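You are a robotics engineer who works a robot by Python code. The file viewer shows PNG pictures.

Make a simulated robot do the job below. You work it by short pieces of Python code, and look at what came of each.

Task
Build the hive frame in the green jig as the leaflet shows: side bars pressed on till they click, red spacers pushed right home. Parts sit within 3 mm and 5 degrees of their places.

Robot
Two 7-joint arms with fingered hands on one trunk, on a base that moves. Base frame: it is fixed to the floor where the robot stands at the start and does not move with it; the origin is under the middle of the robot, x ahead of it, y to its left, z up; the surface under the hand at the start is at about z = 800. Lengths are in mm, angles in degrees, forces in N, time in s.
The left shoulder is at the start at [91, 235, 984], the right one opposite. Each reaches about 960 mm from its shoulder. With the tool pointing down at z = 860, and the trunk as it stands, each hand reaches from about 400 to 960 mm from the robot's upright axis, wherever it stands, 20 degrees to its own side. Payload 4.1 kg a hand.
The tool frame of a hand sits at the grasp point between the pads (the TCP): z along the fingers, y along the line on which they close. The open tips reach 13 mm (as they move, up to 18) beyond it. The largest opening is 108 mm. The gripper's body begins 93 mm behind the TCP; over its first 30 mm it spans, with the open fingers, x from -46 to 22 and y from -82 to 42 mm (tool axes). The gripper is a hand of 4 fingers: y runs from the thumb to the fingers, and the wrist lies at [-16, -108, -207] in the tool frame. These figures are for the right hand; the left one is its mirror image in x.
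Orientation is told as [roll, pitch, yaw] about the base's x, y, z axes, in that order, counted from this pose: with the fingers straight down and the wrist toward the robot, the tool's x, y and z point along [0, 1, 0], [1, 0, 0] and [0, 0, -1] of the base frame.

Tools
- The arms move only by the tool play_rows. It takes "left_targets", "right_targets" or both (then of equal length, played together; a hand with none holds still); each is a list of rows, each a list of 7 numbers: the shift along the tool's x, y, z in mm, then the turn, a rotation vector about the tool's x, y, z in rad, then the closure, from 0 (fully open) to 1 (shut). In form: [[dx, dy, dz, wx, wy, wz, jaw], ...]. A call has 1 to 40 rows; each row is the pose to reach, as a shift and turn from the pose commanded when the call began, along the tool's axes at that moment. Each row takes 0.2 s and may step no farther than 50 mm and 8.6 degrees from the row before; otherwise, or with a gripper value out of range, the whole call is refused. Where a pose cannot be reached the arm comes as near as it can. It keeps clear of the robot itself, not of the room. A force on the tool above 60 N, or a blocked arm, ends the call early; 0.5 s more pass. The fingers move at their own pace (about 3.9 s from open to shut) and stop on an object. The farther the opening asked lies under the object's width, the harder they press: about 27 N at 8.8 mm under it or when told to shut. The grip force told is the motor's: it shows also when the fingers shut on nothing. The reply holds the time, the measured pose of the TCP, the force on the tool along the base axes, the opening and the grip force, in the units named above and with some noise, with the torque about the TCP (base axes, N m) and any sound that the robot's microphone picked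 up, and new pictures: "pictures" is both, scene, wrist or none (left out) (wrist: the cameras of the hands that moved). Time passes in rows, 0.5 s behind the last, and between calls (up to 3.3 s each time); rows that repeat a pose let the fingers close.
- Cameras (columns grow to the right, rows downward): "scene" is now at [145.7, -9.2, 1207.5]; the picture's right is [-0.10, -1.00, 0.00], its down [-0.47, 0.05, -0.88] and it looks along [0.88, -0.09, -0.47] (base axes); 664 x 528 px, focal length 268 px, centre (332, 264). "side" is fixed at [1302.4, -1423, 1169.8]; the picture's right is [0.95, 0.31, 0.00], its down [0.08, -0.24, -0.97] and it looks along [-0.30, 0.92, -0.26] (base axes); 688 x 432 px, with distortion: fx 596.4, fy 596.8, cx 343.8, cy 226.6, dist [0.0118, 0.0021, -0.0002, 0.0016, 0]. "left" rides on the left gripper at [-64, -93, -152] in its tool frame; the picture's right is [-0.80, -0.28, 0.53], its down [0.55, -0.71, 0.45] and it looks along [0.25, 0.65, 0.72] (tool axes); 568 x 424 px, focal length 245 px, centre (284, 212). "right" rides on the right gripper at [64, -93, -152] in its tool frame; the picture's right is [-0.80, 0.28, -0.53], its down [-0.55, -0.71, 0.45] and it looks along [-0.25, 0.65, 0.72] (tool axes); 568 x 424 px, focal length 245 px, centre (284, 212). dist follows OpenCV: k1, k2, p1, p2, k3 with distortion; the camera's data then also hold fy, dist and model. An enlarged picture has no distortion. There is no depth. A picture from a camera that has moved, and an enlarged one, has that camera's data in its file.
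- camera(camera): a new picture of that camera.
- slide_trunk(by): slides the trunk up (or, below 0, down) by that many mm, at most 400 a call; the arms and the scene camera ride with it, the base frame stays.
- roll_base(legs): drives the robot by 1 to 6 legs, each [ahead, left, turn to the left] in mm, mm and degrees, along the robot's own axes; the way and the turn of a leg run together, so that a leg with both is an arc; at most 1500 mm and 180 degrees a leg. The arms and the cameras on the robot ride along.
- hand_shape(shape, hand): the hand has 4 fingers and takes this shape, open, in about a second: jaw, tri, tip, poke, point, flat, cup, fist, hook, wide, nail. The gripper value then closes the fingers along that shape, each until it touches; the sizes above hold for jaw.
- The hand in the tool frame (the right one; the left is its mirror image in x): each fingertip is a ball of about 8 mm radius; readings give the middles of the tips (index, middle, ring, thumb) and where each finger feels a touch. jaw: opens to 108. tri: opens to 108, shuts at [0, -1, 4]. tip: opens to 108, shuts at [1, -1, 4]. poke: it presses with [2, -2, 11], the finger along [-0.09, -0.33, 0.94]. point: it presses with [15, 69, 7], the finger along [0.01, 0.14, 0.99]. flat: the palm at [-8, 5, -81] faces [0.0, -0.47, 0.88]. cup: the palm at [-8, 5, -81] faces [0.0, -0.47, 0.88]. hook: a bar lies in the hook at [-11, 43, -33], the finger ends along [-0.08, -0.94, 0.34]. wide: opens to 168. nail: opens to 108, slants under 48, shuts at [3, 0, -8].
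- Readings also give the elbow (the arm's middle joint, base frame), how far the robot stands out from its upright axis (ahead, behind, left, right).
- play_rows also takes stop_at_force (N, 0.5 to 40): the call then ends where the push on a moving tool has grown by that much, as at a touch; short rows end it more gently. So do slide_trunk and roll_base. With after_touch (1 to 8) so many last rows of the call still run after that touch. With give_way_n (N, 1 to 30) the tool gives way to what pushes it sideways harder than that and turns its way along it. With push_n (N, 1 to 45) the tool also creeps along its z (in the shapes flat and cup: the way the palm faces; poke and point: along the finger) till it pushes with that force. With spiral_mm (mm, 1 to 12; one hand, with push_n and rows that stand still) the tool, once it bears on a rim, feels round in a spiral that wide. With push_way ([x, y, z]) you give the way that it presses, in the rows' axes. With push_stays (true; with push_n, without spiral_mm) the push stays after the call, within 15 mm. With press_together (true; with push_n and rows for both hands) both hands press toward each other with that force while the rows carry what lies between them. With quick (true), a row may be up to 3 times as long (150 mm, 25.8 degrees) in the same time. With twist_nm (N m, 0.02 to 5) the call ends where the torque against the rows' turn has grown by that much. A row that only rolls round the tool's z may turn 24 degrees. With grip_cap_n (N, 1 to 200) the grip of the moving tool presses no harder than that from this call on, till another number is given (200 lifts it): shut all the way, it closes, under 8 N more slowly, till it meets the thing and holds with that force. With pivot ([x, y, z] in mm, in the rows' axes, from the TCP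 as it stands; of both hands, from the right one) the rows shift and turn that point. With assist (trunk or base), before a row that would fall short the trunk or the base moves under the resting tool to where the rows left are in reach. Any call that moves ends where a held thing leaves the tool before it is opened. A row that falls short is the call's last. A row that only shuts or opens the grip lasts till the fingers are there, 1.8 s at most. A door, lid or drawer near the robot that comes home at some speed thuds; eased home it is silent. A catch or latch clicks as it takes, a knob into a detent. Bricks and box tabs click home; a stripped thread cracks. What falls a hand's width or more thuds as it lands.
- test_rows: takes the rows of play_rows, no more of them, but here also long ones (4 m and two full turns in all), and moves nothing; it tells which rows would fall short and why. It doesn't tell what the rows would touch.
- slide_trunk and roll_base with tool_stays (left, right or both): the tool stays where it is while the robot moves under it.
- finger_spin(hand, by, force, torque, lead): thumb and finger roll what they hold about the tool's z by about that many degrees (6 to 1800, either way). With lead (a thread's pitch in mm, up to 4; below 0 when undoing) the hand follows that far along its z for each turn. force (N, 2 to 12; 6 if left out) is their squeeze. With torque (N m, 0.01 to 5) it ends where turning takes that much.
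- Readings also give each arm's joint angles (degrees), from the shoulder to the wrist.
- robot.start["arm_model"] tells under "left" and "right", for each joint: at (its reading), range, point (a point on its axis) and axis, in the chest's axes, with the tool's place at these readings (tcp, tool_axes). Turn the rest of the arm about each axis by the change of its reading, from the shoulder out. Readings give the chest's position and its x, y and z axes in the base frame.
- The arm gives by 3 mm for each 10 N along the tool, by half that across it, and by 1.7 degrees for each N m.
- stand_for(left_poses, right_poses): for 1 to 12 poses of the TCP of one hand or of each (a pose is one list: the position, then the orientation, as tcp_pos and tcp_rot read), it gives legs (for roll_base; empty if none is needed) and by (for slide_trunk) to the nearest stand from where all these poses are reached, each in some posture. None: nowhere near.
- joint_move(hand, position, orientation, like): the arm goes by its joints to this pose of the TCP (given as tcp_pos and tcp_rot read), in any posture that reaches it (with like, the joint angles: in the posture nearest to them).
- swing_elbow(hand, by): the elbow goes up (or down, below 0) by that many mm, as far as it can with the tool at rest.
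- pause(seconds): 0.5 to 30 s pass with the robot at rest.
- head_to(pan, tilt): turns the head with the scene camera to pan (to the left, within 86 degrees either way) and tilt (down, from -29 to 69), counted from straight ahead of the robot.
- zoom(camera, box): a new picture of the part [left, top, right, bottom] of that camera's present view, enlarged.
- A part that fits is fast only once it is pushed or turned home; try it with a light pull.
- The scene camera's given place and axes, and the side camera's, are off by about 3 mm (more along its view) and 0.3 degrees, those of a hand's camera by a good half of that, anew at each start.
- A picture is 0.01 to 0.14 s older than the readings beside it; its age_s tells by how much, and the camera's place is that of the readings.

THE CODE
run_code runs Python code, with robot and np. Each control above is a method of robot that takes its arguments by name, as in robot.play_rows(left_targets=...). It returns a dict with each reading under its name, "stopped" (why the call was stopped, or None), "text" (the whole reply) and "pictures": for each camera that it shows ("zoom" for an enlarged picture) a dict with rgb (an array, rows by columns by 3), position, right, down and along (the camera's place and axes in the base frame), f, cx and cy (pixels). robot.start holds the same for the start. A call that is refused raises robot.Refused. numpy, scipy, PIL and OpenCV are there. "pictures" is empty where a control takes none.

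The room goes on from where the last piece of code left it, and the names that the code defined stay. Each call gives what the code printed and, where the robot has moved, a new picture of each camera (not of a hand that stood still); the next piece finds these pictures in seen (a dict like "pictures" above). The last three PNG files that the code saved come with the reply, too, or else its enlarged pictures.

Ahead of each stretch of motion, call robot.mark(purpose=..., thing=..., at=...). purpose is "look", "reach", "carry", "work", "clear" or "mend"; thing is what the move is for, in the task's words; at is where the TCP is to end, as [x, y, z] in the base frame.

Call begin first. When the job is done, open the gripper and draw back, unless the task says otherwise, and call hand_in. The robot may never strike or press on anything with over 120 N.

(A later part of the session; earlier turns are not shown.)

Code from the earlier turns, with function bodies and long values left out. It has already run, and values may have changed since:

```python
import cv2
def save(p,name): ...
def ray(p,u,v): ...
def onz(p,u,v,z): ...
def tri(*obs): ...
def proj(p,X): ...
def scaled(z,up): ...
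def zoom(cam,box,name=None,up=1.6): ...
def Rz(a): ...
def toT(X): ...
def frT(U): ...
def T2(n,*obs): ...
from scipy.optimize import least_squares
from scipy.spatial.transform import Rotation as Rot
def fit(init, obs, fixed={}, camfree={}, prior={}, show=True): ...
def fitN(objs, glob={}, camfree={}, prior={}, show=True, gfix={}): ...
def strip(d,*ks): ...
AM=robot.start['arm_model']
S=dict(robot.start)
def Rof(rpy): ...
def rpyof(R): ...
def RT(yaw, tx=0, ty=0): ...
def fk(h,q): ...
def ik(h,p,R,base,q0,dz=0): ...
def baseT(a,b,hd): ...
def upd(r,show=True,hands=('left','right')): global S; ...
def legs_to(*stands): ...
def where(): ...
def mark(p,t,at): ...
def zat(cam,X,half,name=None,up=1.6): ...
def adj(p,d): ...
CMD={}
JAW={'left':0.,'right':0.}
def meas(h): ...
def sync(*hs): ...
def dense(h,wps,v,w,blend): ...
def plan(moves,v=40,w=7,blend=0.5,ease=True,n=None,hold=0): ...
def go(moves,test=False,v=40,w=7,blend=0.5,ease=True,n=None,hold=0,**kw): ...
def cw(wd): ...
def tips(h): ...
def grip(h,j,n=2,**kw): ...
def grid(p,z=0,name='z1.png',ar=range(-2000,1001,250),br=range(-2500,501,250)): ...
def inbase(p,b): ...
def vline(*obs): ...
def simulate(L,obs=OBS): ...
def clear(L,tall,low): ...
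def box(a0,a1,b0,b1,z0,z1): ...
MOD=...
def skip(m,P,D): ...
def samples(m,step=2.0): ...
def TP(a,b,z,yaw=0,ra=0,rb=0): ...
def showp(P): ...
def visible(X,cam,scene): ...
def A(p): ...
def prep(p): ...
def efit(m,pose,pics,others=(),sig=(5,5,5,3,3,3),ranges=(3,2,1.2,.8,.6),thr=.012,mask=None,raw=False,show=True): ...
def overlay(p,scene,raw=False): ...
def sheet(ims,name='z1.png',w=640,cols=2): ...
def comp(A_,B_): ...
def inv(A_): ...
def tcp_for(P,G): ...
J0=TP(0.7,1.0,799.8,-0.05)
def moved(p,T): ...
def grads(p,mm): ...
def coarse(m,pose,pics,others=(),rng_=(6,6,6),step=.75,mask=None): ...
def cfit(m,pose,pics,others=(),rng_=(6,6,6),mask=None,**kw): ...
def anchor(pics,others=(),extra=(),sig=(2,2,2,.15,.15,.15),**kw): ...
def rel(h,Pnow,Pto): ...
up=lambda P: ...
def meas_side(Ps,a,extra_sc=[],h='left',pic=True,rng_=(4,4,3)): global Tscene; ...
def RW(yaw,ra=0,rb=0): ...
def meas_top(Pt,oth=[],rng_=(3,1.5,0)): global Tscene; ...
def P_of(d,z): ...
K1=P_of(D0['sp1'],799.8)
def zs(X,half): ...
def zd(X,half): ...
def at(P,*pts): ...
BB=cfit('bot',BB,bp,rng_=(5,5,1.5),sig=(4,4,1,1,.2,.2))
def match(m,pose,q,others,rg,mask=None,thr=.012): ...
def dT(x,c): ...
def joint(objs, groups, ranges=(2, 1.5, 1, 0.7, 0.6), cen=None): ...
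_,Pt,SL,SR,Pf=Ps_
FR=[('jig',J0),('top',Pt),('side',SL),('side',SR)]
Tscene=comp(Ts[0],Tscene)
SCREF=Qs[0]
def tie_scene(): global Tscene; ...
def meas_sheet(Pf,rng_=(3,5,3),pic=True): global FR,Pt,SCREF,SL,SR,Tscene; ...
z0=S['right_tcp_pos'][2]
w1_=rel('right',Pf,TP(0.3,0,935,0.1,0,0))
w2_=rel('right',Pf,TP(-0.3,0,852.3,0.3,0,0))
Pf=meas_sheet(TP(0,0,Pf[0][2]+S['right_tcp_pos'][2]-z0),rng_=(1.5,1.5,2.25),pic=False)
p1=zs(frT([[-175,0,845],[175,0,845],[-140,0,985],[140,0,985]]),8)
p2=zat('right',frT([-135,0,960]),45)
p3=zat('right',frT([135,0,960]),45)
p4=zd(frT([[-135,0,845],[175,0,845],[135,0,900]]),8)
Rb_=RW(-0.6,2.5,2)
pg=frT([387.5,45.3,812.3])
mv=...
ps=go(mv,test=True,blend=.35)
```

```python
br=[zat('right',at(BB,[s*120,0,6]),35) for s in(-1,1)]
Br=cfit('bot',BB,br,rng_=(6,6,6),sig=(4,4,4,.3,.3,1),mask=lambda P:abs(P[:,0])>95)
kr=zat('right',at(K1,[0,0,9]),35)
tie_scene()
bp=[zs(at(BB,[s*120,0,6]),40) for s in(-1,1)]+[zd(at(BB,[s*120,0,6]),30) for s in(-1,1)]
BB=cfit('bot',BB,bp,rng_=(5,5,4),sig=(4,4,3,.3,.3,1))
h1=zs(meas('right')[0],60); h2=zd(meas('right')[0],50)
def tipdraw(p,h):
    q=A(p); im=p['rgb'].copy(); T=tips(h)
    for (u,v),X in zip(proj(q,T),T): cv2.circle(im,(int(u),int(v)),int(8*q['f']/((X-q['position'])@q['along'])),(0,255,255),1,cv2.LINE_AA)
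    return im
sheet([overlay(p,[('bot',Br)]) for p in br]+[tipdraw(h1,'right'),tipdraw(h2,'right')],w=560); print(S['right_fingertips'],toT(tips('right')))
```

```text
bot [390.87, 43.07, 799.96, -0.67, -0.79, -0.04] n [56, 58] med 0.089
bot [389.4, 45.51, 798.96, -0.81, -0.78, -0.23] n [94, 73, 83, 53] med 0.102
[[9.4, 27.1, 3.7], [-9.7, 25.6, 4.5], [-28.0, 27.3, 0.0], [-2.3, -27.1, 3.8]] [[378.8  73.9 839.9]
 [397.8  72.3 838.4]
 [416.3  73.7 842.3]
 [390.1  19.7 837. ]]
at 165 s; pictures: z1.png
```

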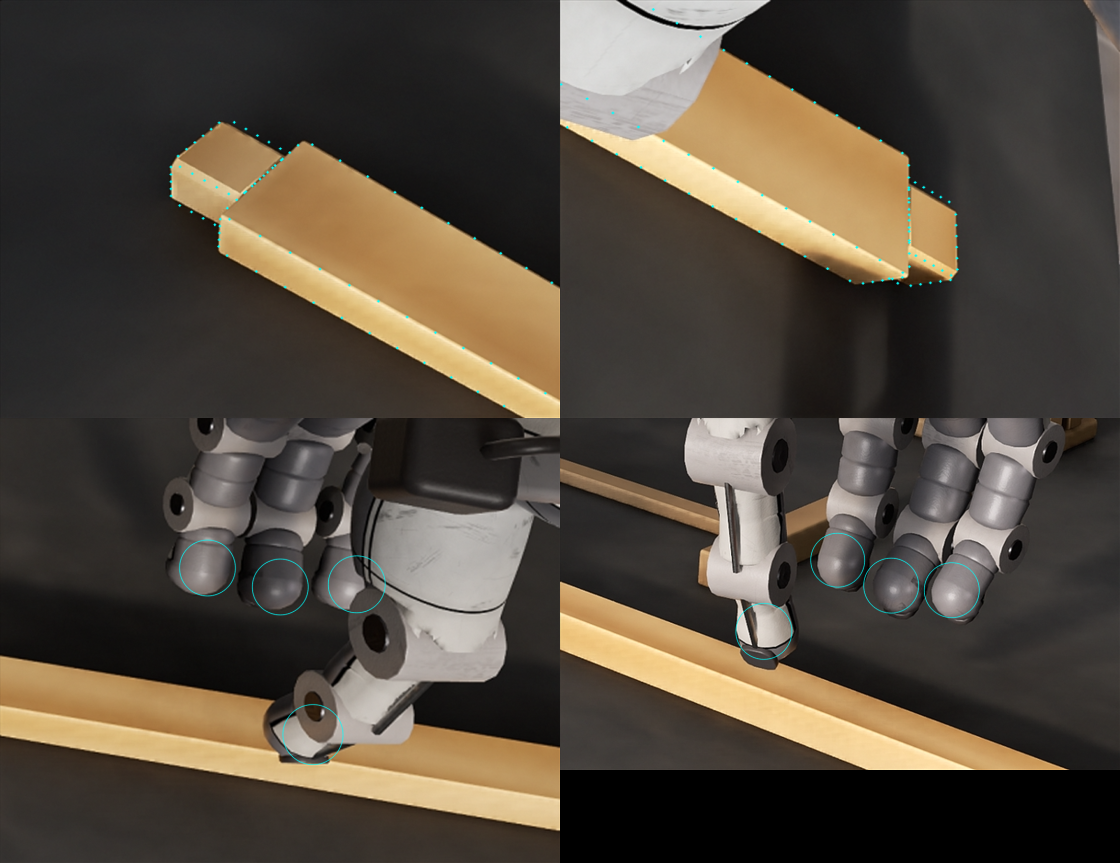

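```python
sync('right'); Rb_=RW(-0.6,1.8,2); pg=frT([388.3,45.0,812.6])
r=go({'right':[(pg,Rb_,cw(28))]},v=8,stop_at_force=2.5)
r=grip('right',cw(9),grip_cap_n=22)
```

```text
t 167.3 stopped: stopped in row 6 (right hand): the force on the tool changed by as much as was asked; the commanded pose now lies on the row's line, as far along as the tool got
   right_touch : [None, None, None, [2.6, -26.7, 13.2]]
   right joints allow a turn about the tool's z of : [320.0, -30.0]
   stops so far : 1
   stopped in row 6 (right hand) : the force on the tool changed by as much as was asked; the commanded pose now lies on the row's line, as far along as the tool got
   right T [387.   46.6 813. ] yaw,ra,rb [-0.8  1.7  2.1] F [0.1 1.3 1.7] M [-0.05, -0.03, -0.03] w 28.6 gf 0.1
t 168.8 stopped: None
   left_mean force : [-0.13, 0.05, 0.22]
   right_mean force : [-0.27, -0.26, 2.58]
   right_touch : [[8.4, 9.4, 4.5], [-10.1, 9.0, 3.1], [-28.1, 9.6, 1.5], [-0.1, -10.9, 3.8]]
   right joints allow a turn about the tool's z of : [320.0, -30.0]
   stops so far : 1
   right T [387.2  46.3 812.6] yaw,ra,rb [-0.6  1.7  2.1] F [0.2 1.1 2.5] M [-0.01, -0.01, 0.04] w 15.4 gf 21.0
   tips [[8.1, 13.9, 4.4], [-10.4, 13.9, 3.7], [-28.2, 14.2, -0.3], [0.3, -16.1, 2.8]]
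at 169 s; pictures: scene, right, side
```

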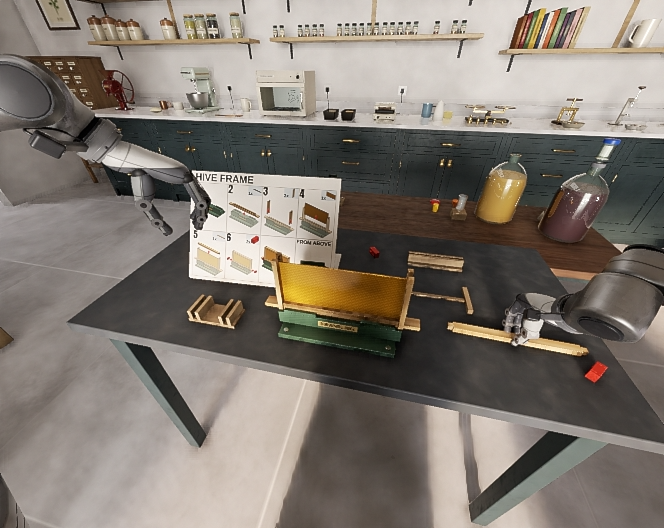

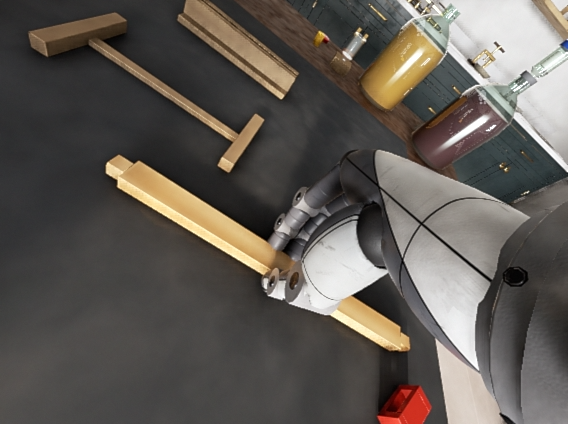

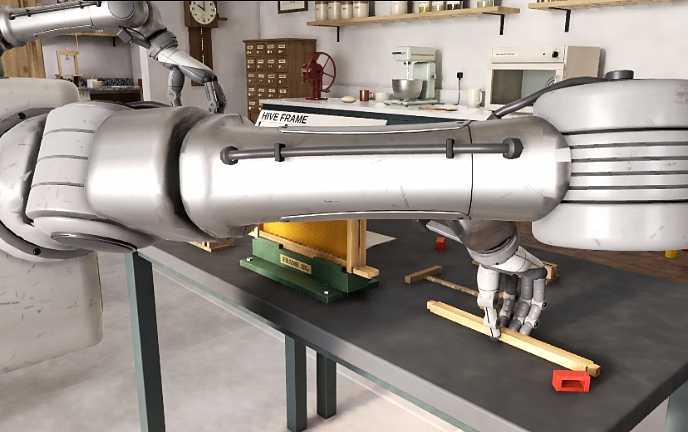

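```python
sync('right'); Gb=comp(inv(meas('right')),TP(390.8,45.3,799.8,-0.7))
Rb_=RW(0.5,1.8,2)
mv={'right':[(frT([387,46,880]),None),(frT([320,30,1028]),Rb_),(frT([-3,0.5,1026]),Rb_),(frT([-3,0.5,1005]),Rb_)]}
ps=go(mv,test=True,blend=.4); print([toT(p[0]).round().tolist() for p in ps['right']])
mark('carry','bottom bar',frT([-3,0.5,985]))
r=go(mv,blend=.4)
def meas_bot(Pb,rng_=(3,5,3),pic=True):
    global Tscene,SCREF,Pt,SL,SR,FR
    tie_scene(); zc=985
    sp=[zs(frT([s*115,0,840]),62) for s in(-1,1)]+[zs(frT([s*125,0,zc]),40) for s in(-1,1)]
    dp=[zd(frT([s*125,0,zc]),28) for s in(-1,1)]+[zd(frT([s*125,0,860]),42) for s in(-1,1)]
    rp,_=anchor([zat('right',frT([s*100,0,835]),70) for s in(-1,1)],FR[1:]+[('sheet',Pf)],extra=[zat('right',frT([s*125,0,zc-5]),35) for s in(-1,1)],show=False)
    E=[coarse('bot',Pb,[sp[2+i],dp[i],rp[2+i]],FR,rng_,mask=lambda P:P[:,0]*s>90)[0]-Pb[0] for i,s in enumerate((-1,1))]
    R=Rot.from_rotvec(np.cross(Pb[1][:,0],E[1]-E[0])/255).as_matrix(); Pb=(Pb[0]+(E[0]+E[1])/2,R@Pb[1])
    sb=(.5,.5,.15,.3,.3,.3)
    Ps_,Qs,Ts=joint([('jig',J0,None),('top',Pt,(1,.5,.1,.1,.05,.3)),('side',SL,sb),('side',SR,sb),('bot',Pb,(3,3,3,4,2,2),lambda P:(abs(P[:,0])>60)&((abs(P[:,0])<129.2)|(abs(P[:,0])>140))),('sheet',Pf,None,lambda P:P[:,0]>999)],[(sp,(1,1,1,.1,.1,.1)),(dp,None),(rp,(2,2,2,.3,.3,.3))],ranges=(2,1.2,.8,.6))
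    _,Pt,SL,SR,Pb,_=Ps_; FR=[('jig',J0),('top',Pt),('side',SL),('side',SR)]; Tscene=comp(Ts[0],Tscene); SCREF=Qs[0]
    print('tops',toT(at(SL,[0,0,133])),toT(at(SR,[0,0,133])),'ends',toT(at(Pb,[-135,0,0],[135,0,0])).round(1).tolist())
    if pic: sheet([overlay(p,[('bot',Pb),('side',SL),('side',SR)]) for p in (Qs[2],Qs[3],Qs[10],Qs[11],Qs[4],Qs[5])],w=520)
    return Pb
Pf=TP(0,-.4,853.9)
Pb=comp(meas('right'),Gb); print(showp(Pb)); Pb=meas_bot(Pb,(4,6,4))
```

```text
17 every row is in reach
right fingertips at the last pose, as now bent (base frame): [[922.0, -437.0, 1003.0], [937.0, -445.0, 1002.0], [953.0, -455.0, 1005.0], [914.0, -467.0, 1002.0]]
[[387.0, 46.0, 825.0], [387.0, 46.0, 851.0], [382.0, 45.0, 888.0], [367.0, 41.0, 923.0], [352.0, 38.0, 958.0], [336.0, 34.0, 993.0], [316.0, 30.0, 1022.0], [282.0, 27.0, 1028.0], [244.0, 23.0, 1028.0], [206.0, 20.0, 1027.0], [167.0, 16.0, 1027.0], [129.0, 13.0, 1027.0], [91.0, 9.0, 1027.0], [53.0, 6.0, 1026.0], [15.0, 2.0, 1025.0], [0.0, 1.0, 1015.0], [-3.0, 0.0, 1005.0]]
t 173.4 stopped: None
   right_touch : [[9.0, 9.3, 3.8], [-9.3, 9.8, 4.1], [-26.8, 8.3, 0.6], [-0.6, -10.6, 3.6]]
   right joints allow a turn about the tool's z of : [330.0, -60.0]
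   stops so far : 1
   right T [  -3.2   -0.3 1006.6] yaw,ra,rb [0.5 2.  2.1] F [-0.4 -0.  -0.4] M [0.0, -0.02, 0.0] w 13.9 gf 15.2
[0.42, -1.12, 993.8, 0.4, 0.3, 0.0]
top [0.08, -0.26, 845.07, -0.14, -1.02, 0.0]
side [-135.25, 0.18, 844.66, 0.43, -0.03, 0.17]
side [135.36, -0.53, 845.03, 0.73, -0.03, -0.04]
bot [0.2, 0.3, 993.19, -0.82, -0.76, 0.05]
cams [[-0.1, -0.27, -0.09, 0.08, -0.02, 0.01], [0.0, 0.0, 0.0, 0.0, 0.0, 0.0], [0.29, -0.01, 1.3, -0.21, 0.16, 0.08]] med 0.113
tops [[-134.9    0.2  977.7]] [[135.3  -0.4 978. ]] ends [[-134.8, 2.2, 993.3], [135.2, -1.6, 993.1]]
at 173 s; pictures: scene, right, side, z1.png
```

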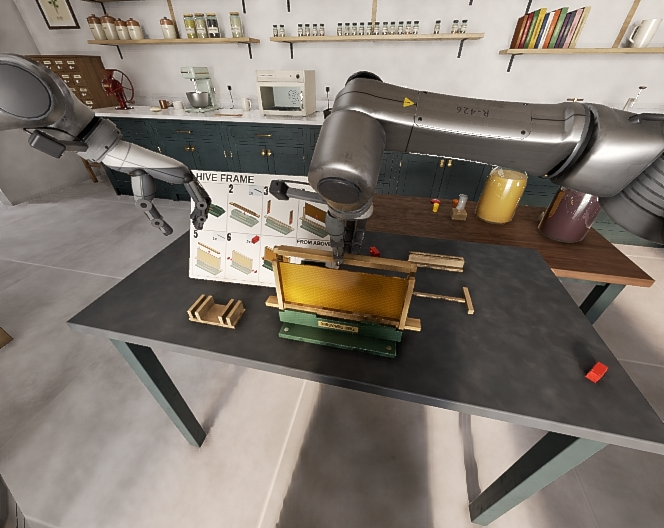

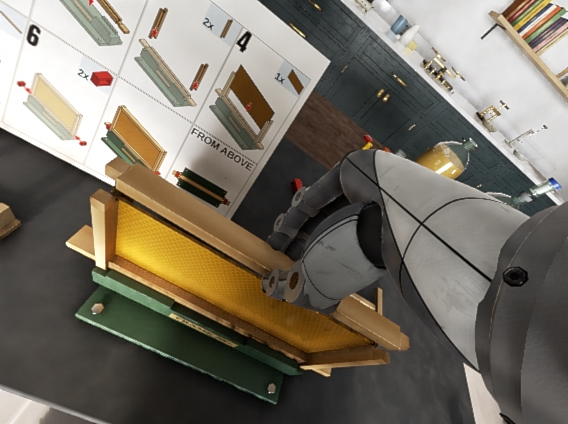

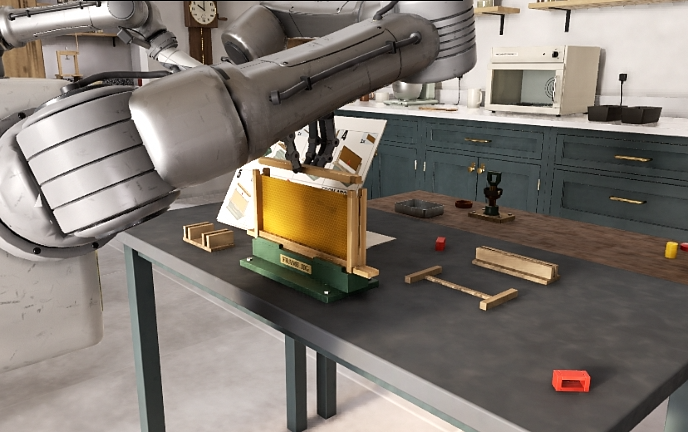

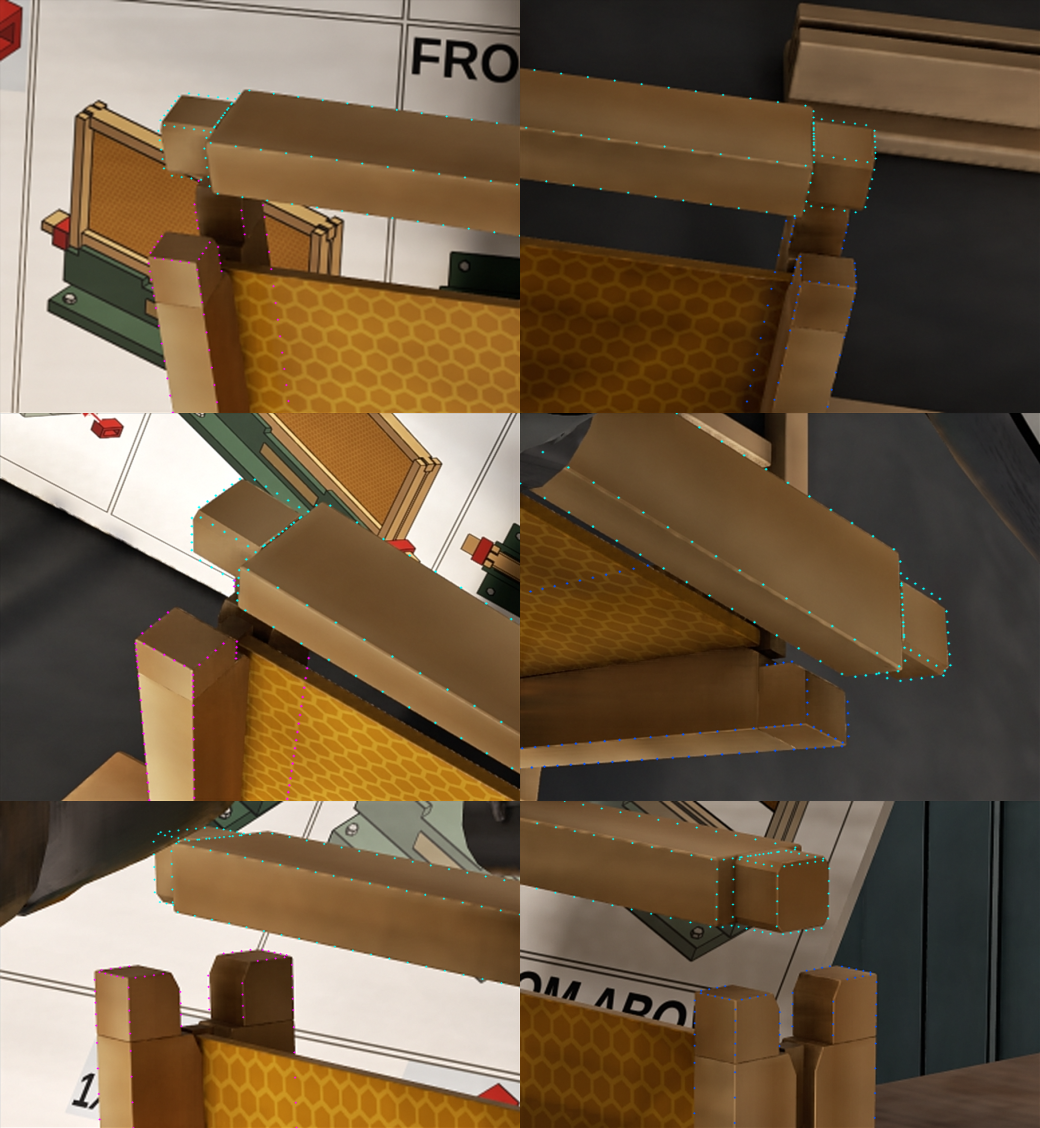

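```python
z0=S['right_tcp_pos'][2]
w1_=rel('right',Pb,TP(0.2,0.0,986,-0.1,-.4,0.03)); w2_=rel('right',Pb,TP(0.2,0.0,971.5,-0.1,-.4,0.03))
mark('work','bottom bar',w2_[0])
r=go({'right':[w1_,w2_]},v=3,w=.5,blend=.2,stop_at_force=7)
Pb=meas_bot(TP(.2,0,Pb[0][2]+S['right_tcp_pos'][2]-z0,-.1),(2.25,2.25,2.25))
```

```text
t 175.9 stopped: None
   right_touch : [[8.1, 9.3, 3.9], [-9.6, 8.3, 4.0], [-26.5, 7.9, 0.9], [-1.1, -10.4, 4.4]]
   right joints allow a turn about the tool's z of : [320.0, -60.0]
   stops so far : 1
   right T [ -2.5   1.6 983.2] yaw,ra,rb [1.1 2.3 2.1] F [-1.3  0.1  2.4] M [-0.01, 0.01, -0.02] w 13.5 gf 14.5
top [0.09, -0.22, 845.08, -0.13, -1.1, 0.01]
side [-135.27, 0.19, 844.68, 0.44, -0.13, 0.25]
side [135.39, -0.53, 844.98, 0.7, -0.09, -0.03]
bot [0.05, 0.05, 972.07, -0.29, -0.38, -0.05]
cams [[-0.18, -0.25, 0.15, 0.02, -0.02, 0.01], [0.0, 0.0, 0.0, 0.0, 0.0, 0.0], [0.34, -0.12, 1.44, -0.16, 0.13, 0.1]] med 0.108
tops [[-134.7    0.5  977.7]] [[135.3  -0.3 978. ]] ends [[-135.0, 0.7, 972.0], [135.0, -0.6, 972.2]]
at 176 s; pictures: scene, right, side, z1.png
```

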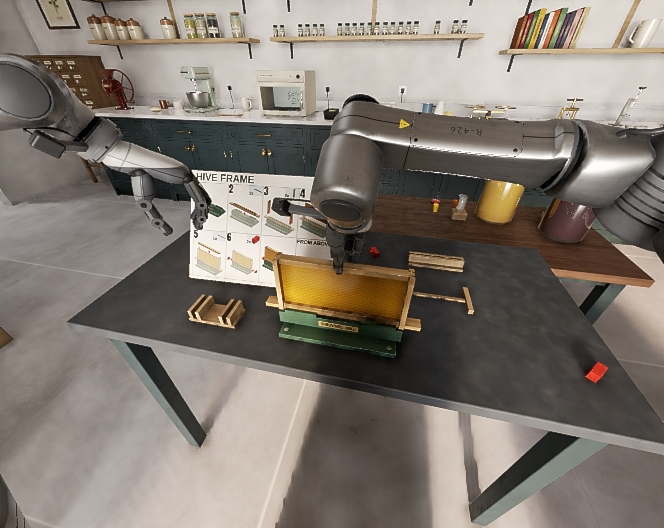

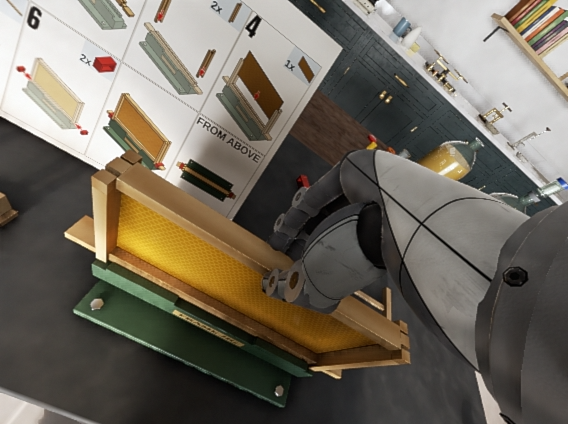

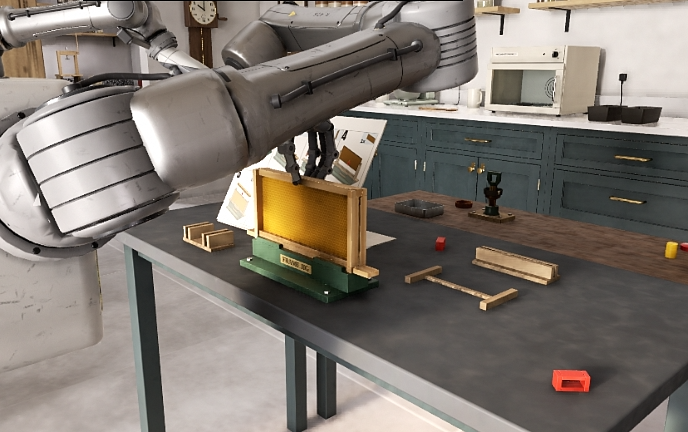

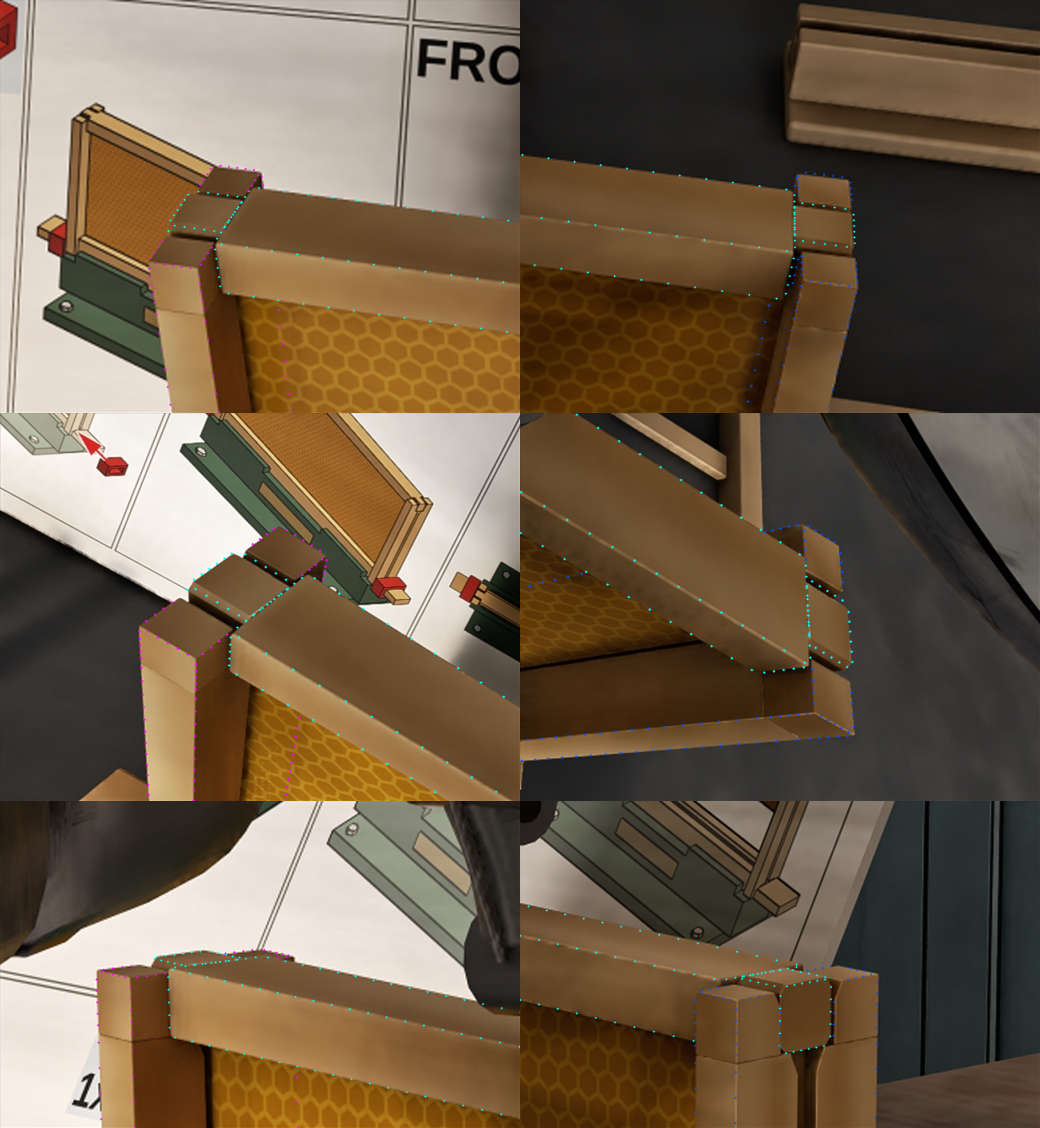

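```python
r=go({'right':[(CMD['right'][0]+[0,0,-6],None,cw(5))]},n=5,ease=False,stop_at_force=15)
Pb=meas_bot(Pb,(0.75,0.75,1.5),pic=False)
q1=zd(frT([140,0,975]),18); q2=zat('left',frT([-140,0,975]),25)
sheet([q1['rgb'],q2['rgb']])
```

```text
t 177.4 stopped: None
   right_touch : [[8.3, 9.3, 3.6], [-8.1, 8.9, 3.5], [-27.0, 7.9, 0.1], [-0.1, -10.9, 2.7]]
   right joints allow a turn about the tool's z of : [320.0, -60.0]
   stops so far : 1
   right T [ -1.5   0.7 983.6] yaw,ra,rb [1.1 2.5 2.2] F [ 0.6  0.2 11.1] M [-0.05, -0.04, 0.03] w 13.9 gf 21.8
top [0.11, -0.21, 845.06, -0.13, -1.18, 0.01]
side [-135.26, 0.23, 844.67, 0.44, -0.11, 0.23]
side [135.44, -0.55, 844.93, 0.68, -0.11, -0.07]
bot [-0.02, 0.13, 972.0, -0.33, -0.41, -0.06]
cams [[0.22, -0.71, 0.61, -0.0, -0.01, -0.01], [0.0, 0.0, 0.0, 0.0, 0.0, 0.0], [0.38, -0.13, 1.5, -0.18, 0.15, 0.11]] med 0.111
tops [[-134.7    0.5  977.7]] [[135.3  -0.3 977.9]] ends [[-135.0, 0.9, 971.9], [135.0, -0.6, 972.1]]
at 177 s; pictures: scene, side, z1.png
```

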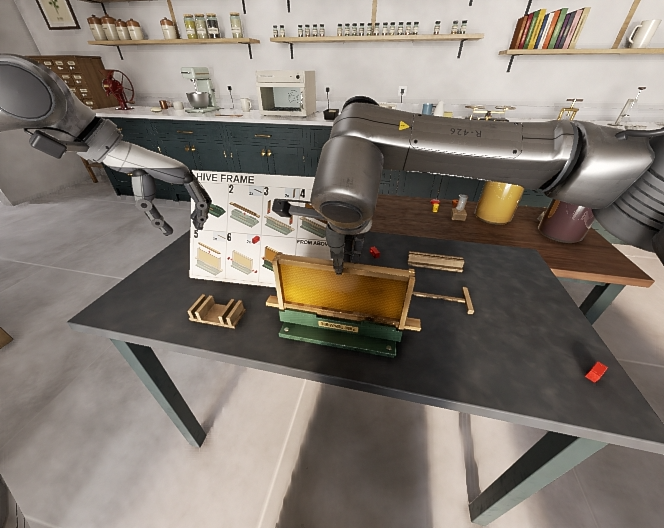

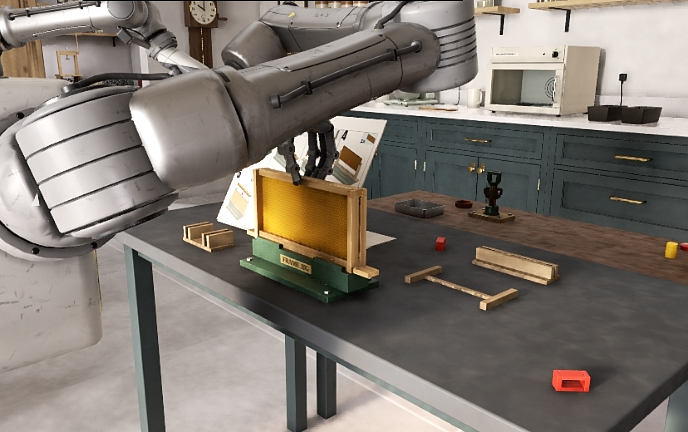

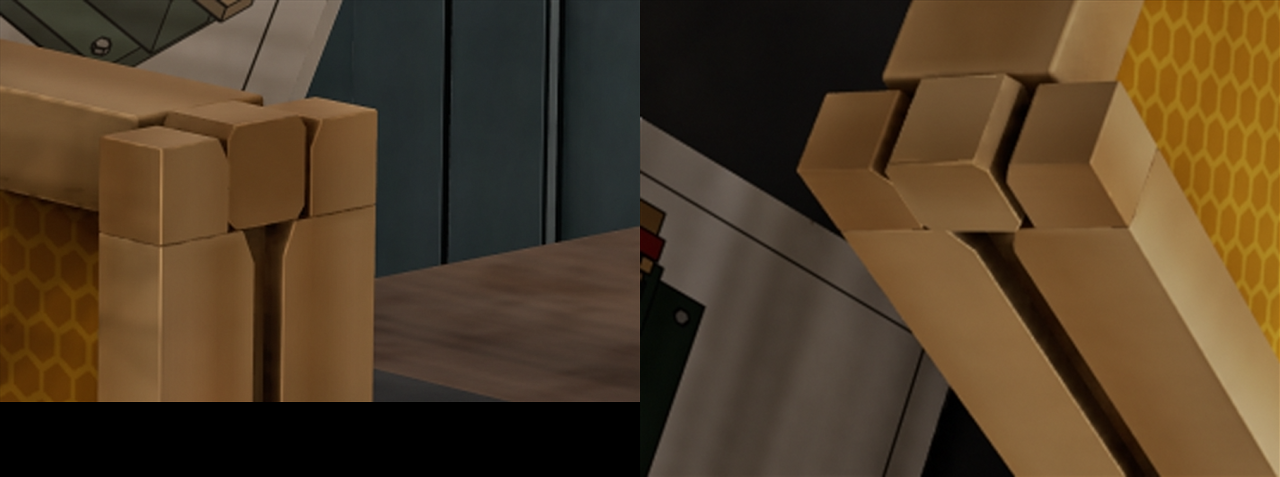

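```python
mark('clear','bottom bar',frT([330,-20,1030]))
r=go({'right':[(CMD['right'][0]+[0,0,7],None)]},n=2,ease=False)
r=grip('right',cw(36),n=1); sync('right')
mv={'right':[(frT([-2,0,1030]),None),(frT([220,-8,1035]),RW(-15)),(frT([440,-14,940]),RT(-38,0,8))]}
r=go(mv,blend=.35)
mark('reach','red spacer',K1[0]+[0,0,14])
r=upd(robot.hand_shape(shape='tip',hand='right'),hands=['right']); JAW['right']=0.; print(S['right_fingertips'])
r=upd(robot.hand_shape(shape='tip',hand='left'),hands=['left']); JAW['left']=0.; print(S['left_fingertips'])
print(S['left_joint angles'],toT(S['left_elbow']),S['right_joint angles'])
```

```text
t 178.3 stopped: None
   right_touch : [[9.5, 9.4, 3.9], [-10.0, 9.5, 4.1], [-27.3, 6.9, 0.9], [0.0, -10.8, 3.3]]
   right joints allow a turn about the tool's z of : [320.0, -60.0]
   stops so far : 1
   right T [ -1.5  -0.4 984.5] yaw,ra,rb [1.1 2.4 2. ] F [-0.4  0.6 -0.9] M [-0.02, 0.03, 0.02] w 13.7 gf 21.9
t 179.7 stopped: None
   left_mean force : [-0.07, -0.05, -0.07]
   right_mean force : [0.04, -0.12, -0.12]
   right joints allow a turn about the tool's z of : [320.0, -60.0]
   stops so far : 1
   right T [ -1.7  -0.5 984.9] yaw,ra,rb [1.1 2.4 2. ] F [ 0.9 -0.2 -0.1] M [-0.0, -0.01, -0.03] w 36.0 gf 0.0
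   tips [[9.4, 26.0, 4.5], [-9.7, 26.6, 4.2], [-28.4, 26.7, 0.5], [-2.2, -27.0, 2.7]]
t 183.9 stopped: None
   right joints allow a turn about the tool's z of : [290.0, -50.0]
   stops so far : 1
   right T [439.9 -13.4 938.8] yaw,ra,rb [-37.7   4.7   6.2] F [-0.7  0.4 -0.1] M [0.0, 0.04, -0.01] w 36.2 gf 0.1
t 184.8 stopped: None
   stops so far : 1
   right T [439.9 -13.4 939.1] yaw,ra,rb [-37.8   4.7   6.2] F [ 0.2 -0.3 -1.1] M [0.02, -0.03, -0.01] w 104.4 gf 0.0
[[0.8, 61.5, 3.2], [-9.5, -4.2, -46.0], [-26.8, -7.3, -55.9], [-7.0, -60.3, 1.9]]
t 185.7 stopped: None
   stops so far : 1
   left T [-288.4  -51.1 1060.8] yaw,ra,rb [-44.7  -0.1  -0. ] F [ 0.6  0.2 -0.6] M [-0.01, 0.02, 0.0] w 101.9 gf 0.1
[[0.2, 60.5, 3.2], [9.0, -3.9, -46.1], [27.5, -8.3, -58.1], [6.4, -61.0, 2.3]]
[80.1, 105.4, -57.2, 121.5, 120.4, -62.4, -6.9] [-503.6 -427.2 1210. ] [81.4, 91.0, -70.0, 121.3, -111.5, 80.4, -86.8]
at 186 s; pictures: scene, right, left, side
```

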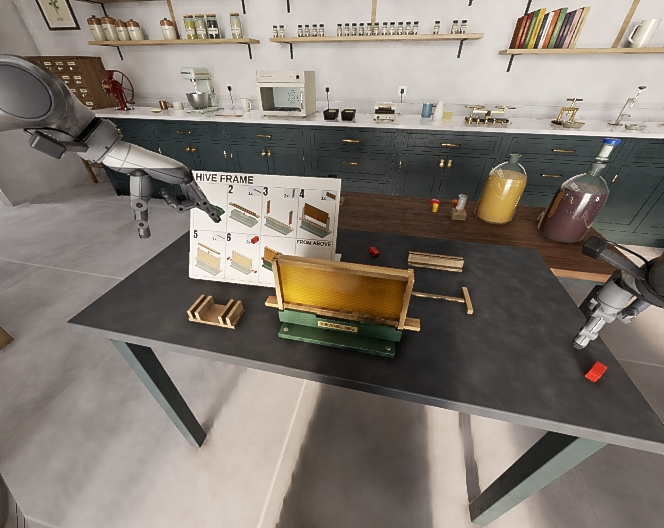

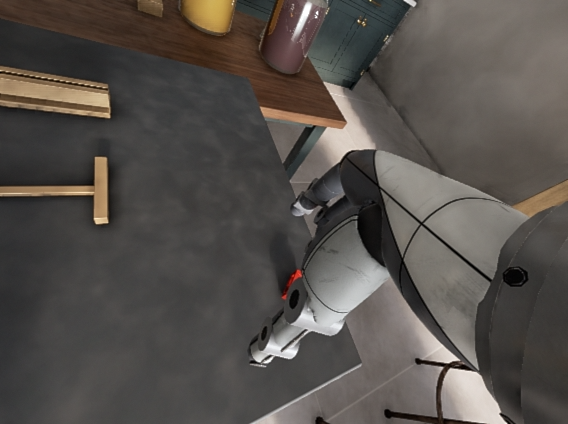

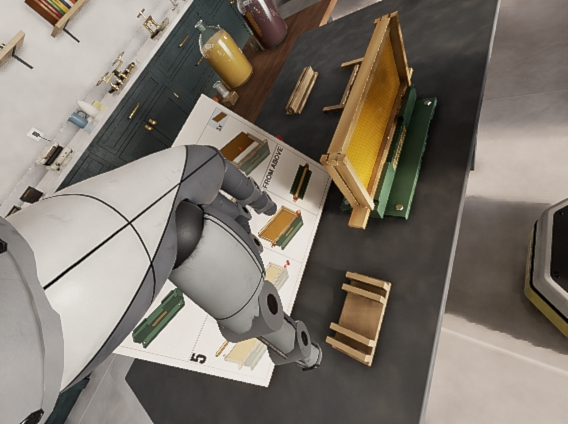

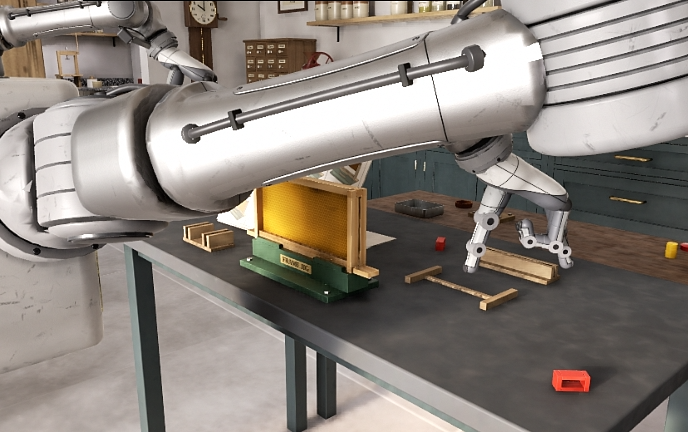

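```python
sync()
K1=TP(522.3,-12.8,799.8,-44.0); K2=TP(55.3,321.0,799.8,31.9)
RK1=RT(-44-2.5,0,18); RK2=RT(31.9+2.5,0,-18)
def pinch_pose(K,R,h,dz=0,zc=10.3):
    c=np.array([-0.5 if h=='right' else 0.8,-0.5,3.3]); return K[0]+[0,0,zc+dz]-R@c,R
print('pinch dir',(RK1@[2.8,52,1.1])@K1[1],(RK2@[-2.8,52,1.1])@K2[1])
mv={'right':[(*pinch_pose(K1,RK1,'right',60),cw(60)),(*pinch_pose(K1,RK1,'right',28),cw(56))],
    'left':[(frT([65,70,1075]),RT(15,0,-8),cw(70)),(*pinch_pose(K2,RK2,'left',140),cw(56))]}
ps=go(mv,test=True,blend=.6); print([toT(p[0]).round().tolist() for p in ps['left']])
q=np.array(S['left_joint angles'])
for p,R,j in ps['left']+[(*pinch_pose(K2,RK2,'left',z),0) for z in(100,60,30,0)]:
    q,e,pts=ik('left',p,R,S['robot x, y, heading'],q,100); print(toT(pts[3]).round(),toT(pts[5]).round(),round(e,1),end=' | ')
print(q)
```

```text
pinch dir [-0.7 52.1 -0.2] [ 0.7 52.1 -0.2]
19 every row is in reach
left fingertips at the last pose, as now bent (base frame): [[1129.0, -143.0, 949.0], [1109.0, -209.0, 994.0], [1089.0, -214.0, 1000.0], [1130.0, -264.0, 949.0]]
right fingertips at the last pose, as now bent (base frame): [[1427.0, -713.0, 839.0], [1370.0, -752.0, 887.0], [1371.0, -772.0, 890.0], [1310.0, -748.0, 838.0]]
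[[-276.0, -47.0, 1061.0], [-252.0, -39.0, 1062.0], [-216.0, -26.0, 1064.0], [-179.0, -14.0, 1065.0], [-143.0, -1.0, 1067.0], [-107.0, 11.0, 1068.0], [-70.0, 24.0, 1070.0], [-34.0, 36.0, 1071.0], [2.0, 48.0, 1072.0], [37.0, 62.0, 1073.0], [59.0, 82.0, 1068.0], [63.0, 114.0, 1054.0], [62.0, 148.0, 1037.0], [60.0, 183.0, 1020.0], [59.0, 218.0, 1004.0], [58.0, 252.0, 987.0], [56.0, 287.0, 970.0], [55.0, 310.0, 959.0], [55.0, 321.0, 953.0]]
[-505. -420. 1202.] [-362. -115. 1268.] 0.0 | [-504. -403. 1198.] [-335. -112. 1268.] 0.0 | [-499. -372. 1190.] [-294. -107. 1269.] 0.0 | [-489. -335. 1182.] [-251. -102. 1270.] 0.0 | [-472. -296. 1178.] [-208.  -96. 1270.] 0.0 | [-449. -262. 1186.] [-164.  -90. 1271.] 0.0 | [-421. -234. 1205.] [-120.  -82. 1272.] 0.0 | [-387. -212. 1232.] [ -75.  -74. 1274.] 0.0 | [-347. -194. 1260.] [ -29.  -64. 1275.] 0.0 | [-305. -181. 1283.] [  15.  -53. 1276.] 0.0 | [-273. -169. 1290.] [  43.  -35. 1270.] 0.0 | [-259. -156. 1278.] [  49.   -6. 1254.] 0.0 | [-250. -142. 1258.] [  49.   26. 1236.] 0.0 | [-239. -129. 1236.] [  49.   58. 1218.] 0.0 | [-225. -116. 1212.] [  49.   90. 1200.] 0.0 | [-208. -105. 1187.] [  49.  123. 1182.] 0.0 | [-185.  -96. 1161.] [  50.  155. 1163.] 0.0 | [-165.  -91. 1142.] [  50.  176. 1151.] 0.0 | [-153.  -89. 1131.] [  50.  187. 1145.] 0.0 | [-156.  -87. 1104.] [  50.  187. 1105.] 0.0 | [-156.  -86. 1075.] [  50.  187. 1065.] 0.0 | [-154.  -88. 1051.] [  50.  187. 1035.] 0.0 | [-149.  -90. 1028.] [  50.  187. 1005.] 0.0 | [ 81.   19.8 -80.4  54.4  48.7 -63.4 103.4]
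at 186 s; pictures: scene, side
```

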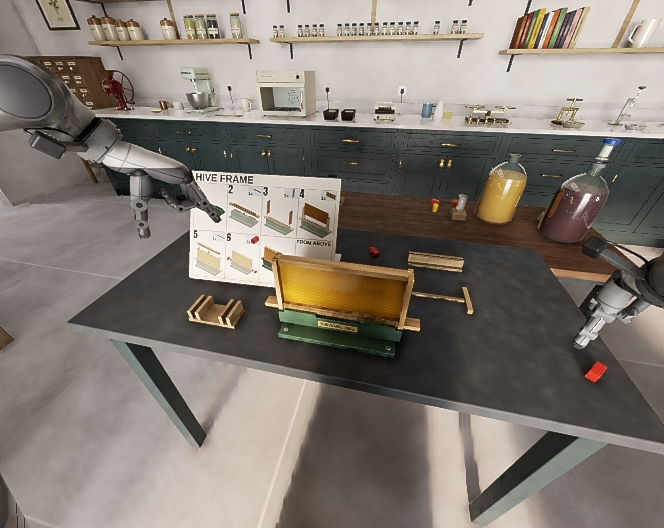

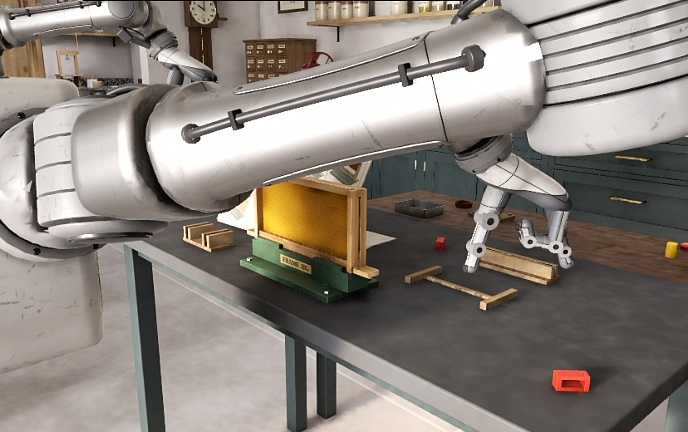

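```python
def chain(h,q,dz=100):
    m=AM[h]; R=np.eye(3); t=np.zeros(3); pts=[];ax=[]
    for i in range(7):
        p=np.array(m['point'][i]); Ri=Rot.from_rotvec(np.array(m['axis'][i])*np.radians(q[i]-m['at'][i])).as_matrix()
        pts.append(R@p+t); ax.append(R@m['axis'][i]); t=R@(p-Ri@p)+t; R=R@Ri
    b=S['robot x, y, heading']; Rb=Rz(np.radians(b[2])); tb=np.array([b[0],b[1],968.6+dz])+Rb@[6,0,-4]
    return np.array(pts)@Rb.T+tb,np.array(ax)@Rb.T
def armclear(h,q,dz=100):
    P,X=chain(h,q,dz); l=(P[5]-P[4])@X[4]
    pts=toT(np.r_[np.linspace(P[3],P[4],10),np.linspace(P[4],P[4]+X[4]*l,25),np.linspace(P[4]+X[4]*l,P[5],5)])
    d=np.linalg.norm(pts-np.clip(pts,[-140,-17,800],[140,17,984]),axis=1).min()
    lf=np.linspace([-52,108,810],[-58,255,1068],30); d2=np.linalg.norm(pts[:,None]-lf[None],axis=2).min()
    return round(d),round(d2),toT(P[4]).round(),toT(P[4]+X[4]*l).round()
def ik_el(h,p,R,q0,ez,dz=100):
    b=S['robot x, y, heading']; Rb=Rz(np.radians(b[2])); tb=np.array([b[0],b[1],968.6+dz])+Rb@[6,0,-4]; pc=Rb.T@(p-tb); Rc=Rb.T@R; rg=np.array(AM[h]['range'])
    def res(q):
        a,b_,pts=fk(h,q); return np.r_[a-pc,Rot.from_matrix(b_@Rc.T).as_rotvec()*300,(pts[3][2]+tb[2]-ez)*.02]
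    s=least_squares(res,np.clip(q0,rg[:,0]+1,rg[:,1]-1),bounds=(rg[:,0],rg[:,1])); return s.x,np.linalg.norm(s.fun[:6])
for dz in (100,200):
    q1=q.copy()
    for ez in (1030,1070,1110,1150,1190,1230):
        q1,e=ik_el('left',*pinch_pose(K2,RK2,'left'),q1,ez,dz); print(dz,toT(chain('left',q1,dz)[0][3]).round(),q1,round(e,1),armclear('left',q1,dz))
```

```text
100 [-149.  -90. 1030.] [ 81.4  19.9 -81.2  54.5  49.3 -63.1 103.8] 0.0 (19, 110, array([ -91.,    1., 1009.]), array([ 77., 144., 964.]))
100 [-146.  -86. 1070.] [ 88.1  21.3 -96.9  56.4  60.4 -56.3 110.1] 0.0 (43, 110, array([ -89.,    3., 1041.]), array([ 70., 141., 963.]))
100 [-128.  -87. 1110.] [  95.5   20.1 -113.7   57.6   72.3  -47.6  115.5] 0.0 (60, 110, array([ -76.,    2., 1072.]), array([ 64., 140., 963.]))
100 [ -80.  -96. 1150.] [ 104.5   13.9 -136.8   58.    91.5  -34.3  118.7] 0.0 (70, 110, array([ -38.,   -5., 1104.]), array([ 61., 139., 963.]))
100 [ -51. -103. 1158.] [ 107.6    9.4 -147.    57.4  103.2  -28.4  116.9] 0.0 (71, 110, array([ -14.,  -11., 1111.]), array([ 63., 139., 963.]))
100 [ -51. -103. 1158.] [ 107.6    9.5 -147.    57.4  103.2  -28.3  116.9] 0.0 (71, 110, array([ -14.,  -11., 1111.]), array([ 63., 139., 963.]))
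200 [ -91. -121. 1030.] [ 67.4   6.3 -55.4  36.6  23.7 -58.8  91.4] 0.0 (8, 110, array([-49., -24., 999.]), array([ 89., 150., 968.]))
200 [-117. -104. 1070.] [ 74.5  12.7 -83.3  42.4  44.6 -54.2 104.1] 0.0 (35, 110, array([ -71.,  -10., 1035.]), array([ 76., 144., 964.]))
200 [-116.  -94. 1110.] [  81.8   14.1 -104.3   45.4   59.6  -47.2  112.8] 0.0 (56, 110, array([ -70.,   -3., 1069.]), array([ 67., 140., 963.]))
200 [ -90.  -91. 1150.] [  90.    11.3 -127.7   47.3   77.1  -37.   120. ] 0.0 (71, 110, array([ -49.,   -1., 1102.]), array([ 59., 138., 963.]))
200 [ -53.  -97. 1169.] [  95.3    5.6 -147.    47.4   95.3  -27.6  121.4] 0.0 (74, 110, array([ -18.,   -6., 1118.]), array([ 58., 138., 963.]))
200 [ -53.  -97. 1169.] [  95.3    5.6 -147.    47.4   95.2  -27.6  121.5] 0.1 (74, 110, array([ -18.,   -6., 1118.]), array([ 57., 138., 963.]))
at 186 s; pictures: none, as the robot has not moved
```

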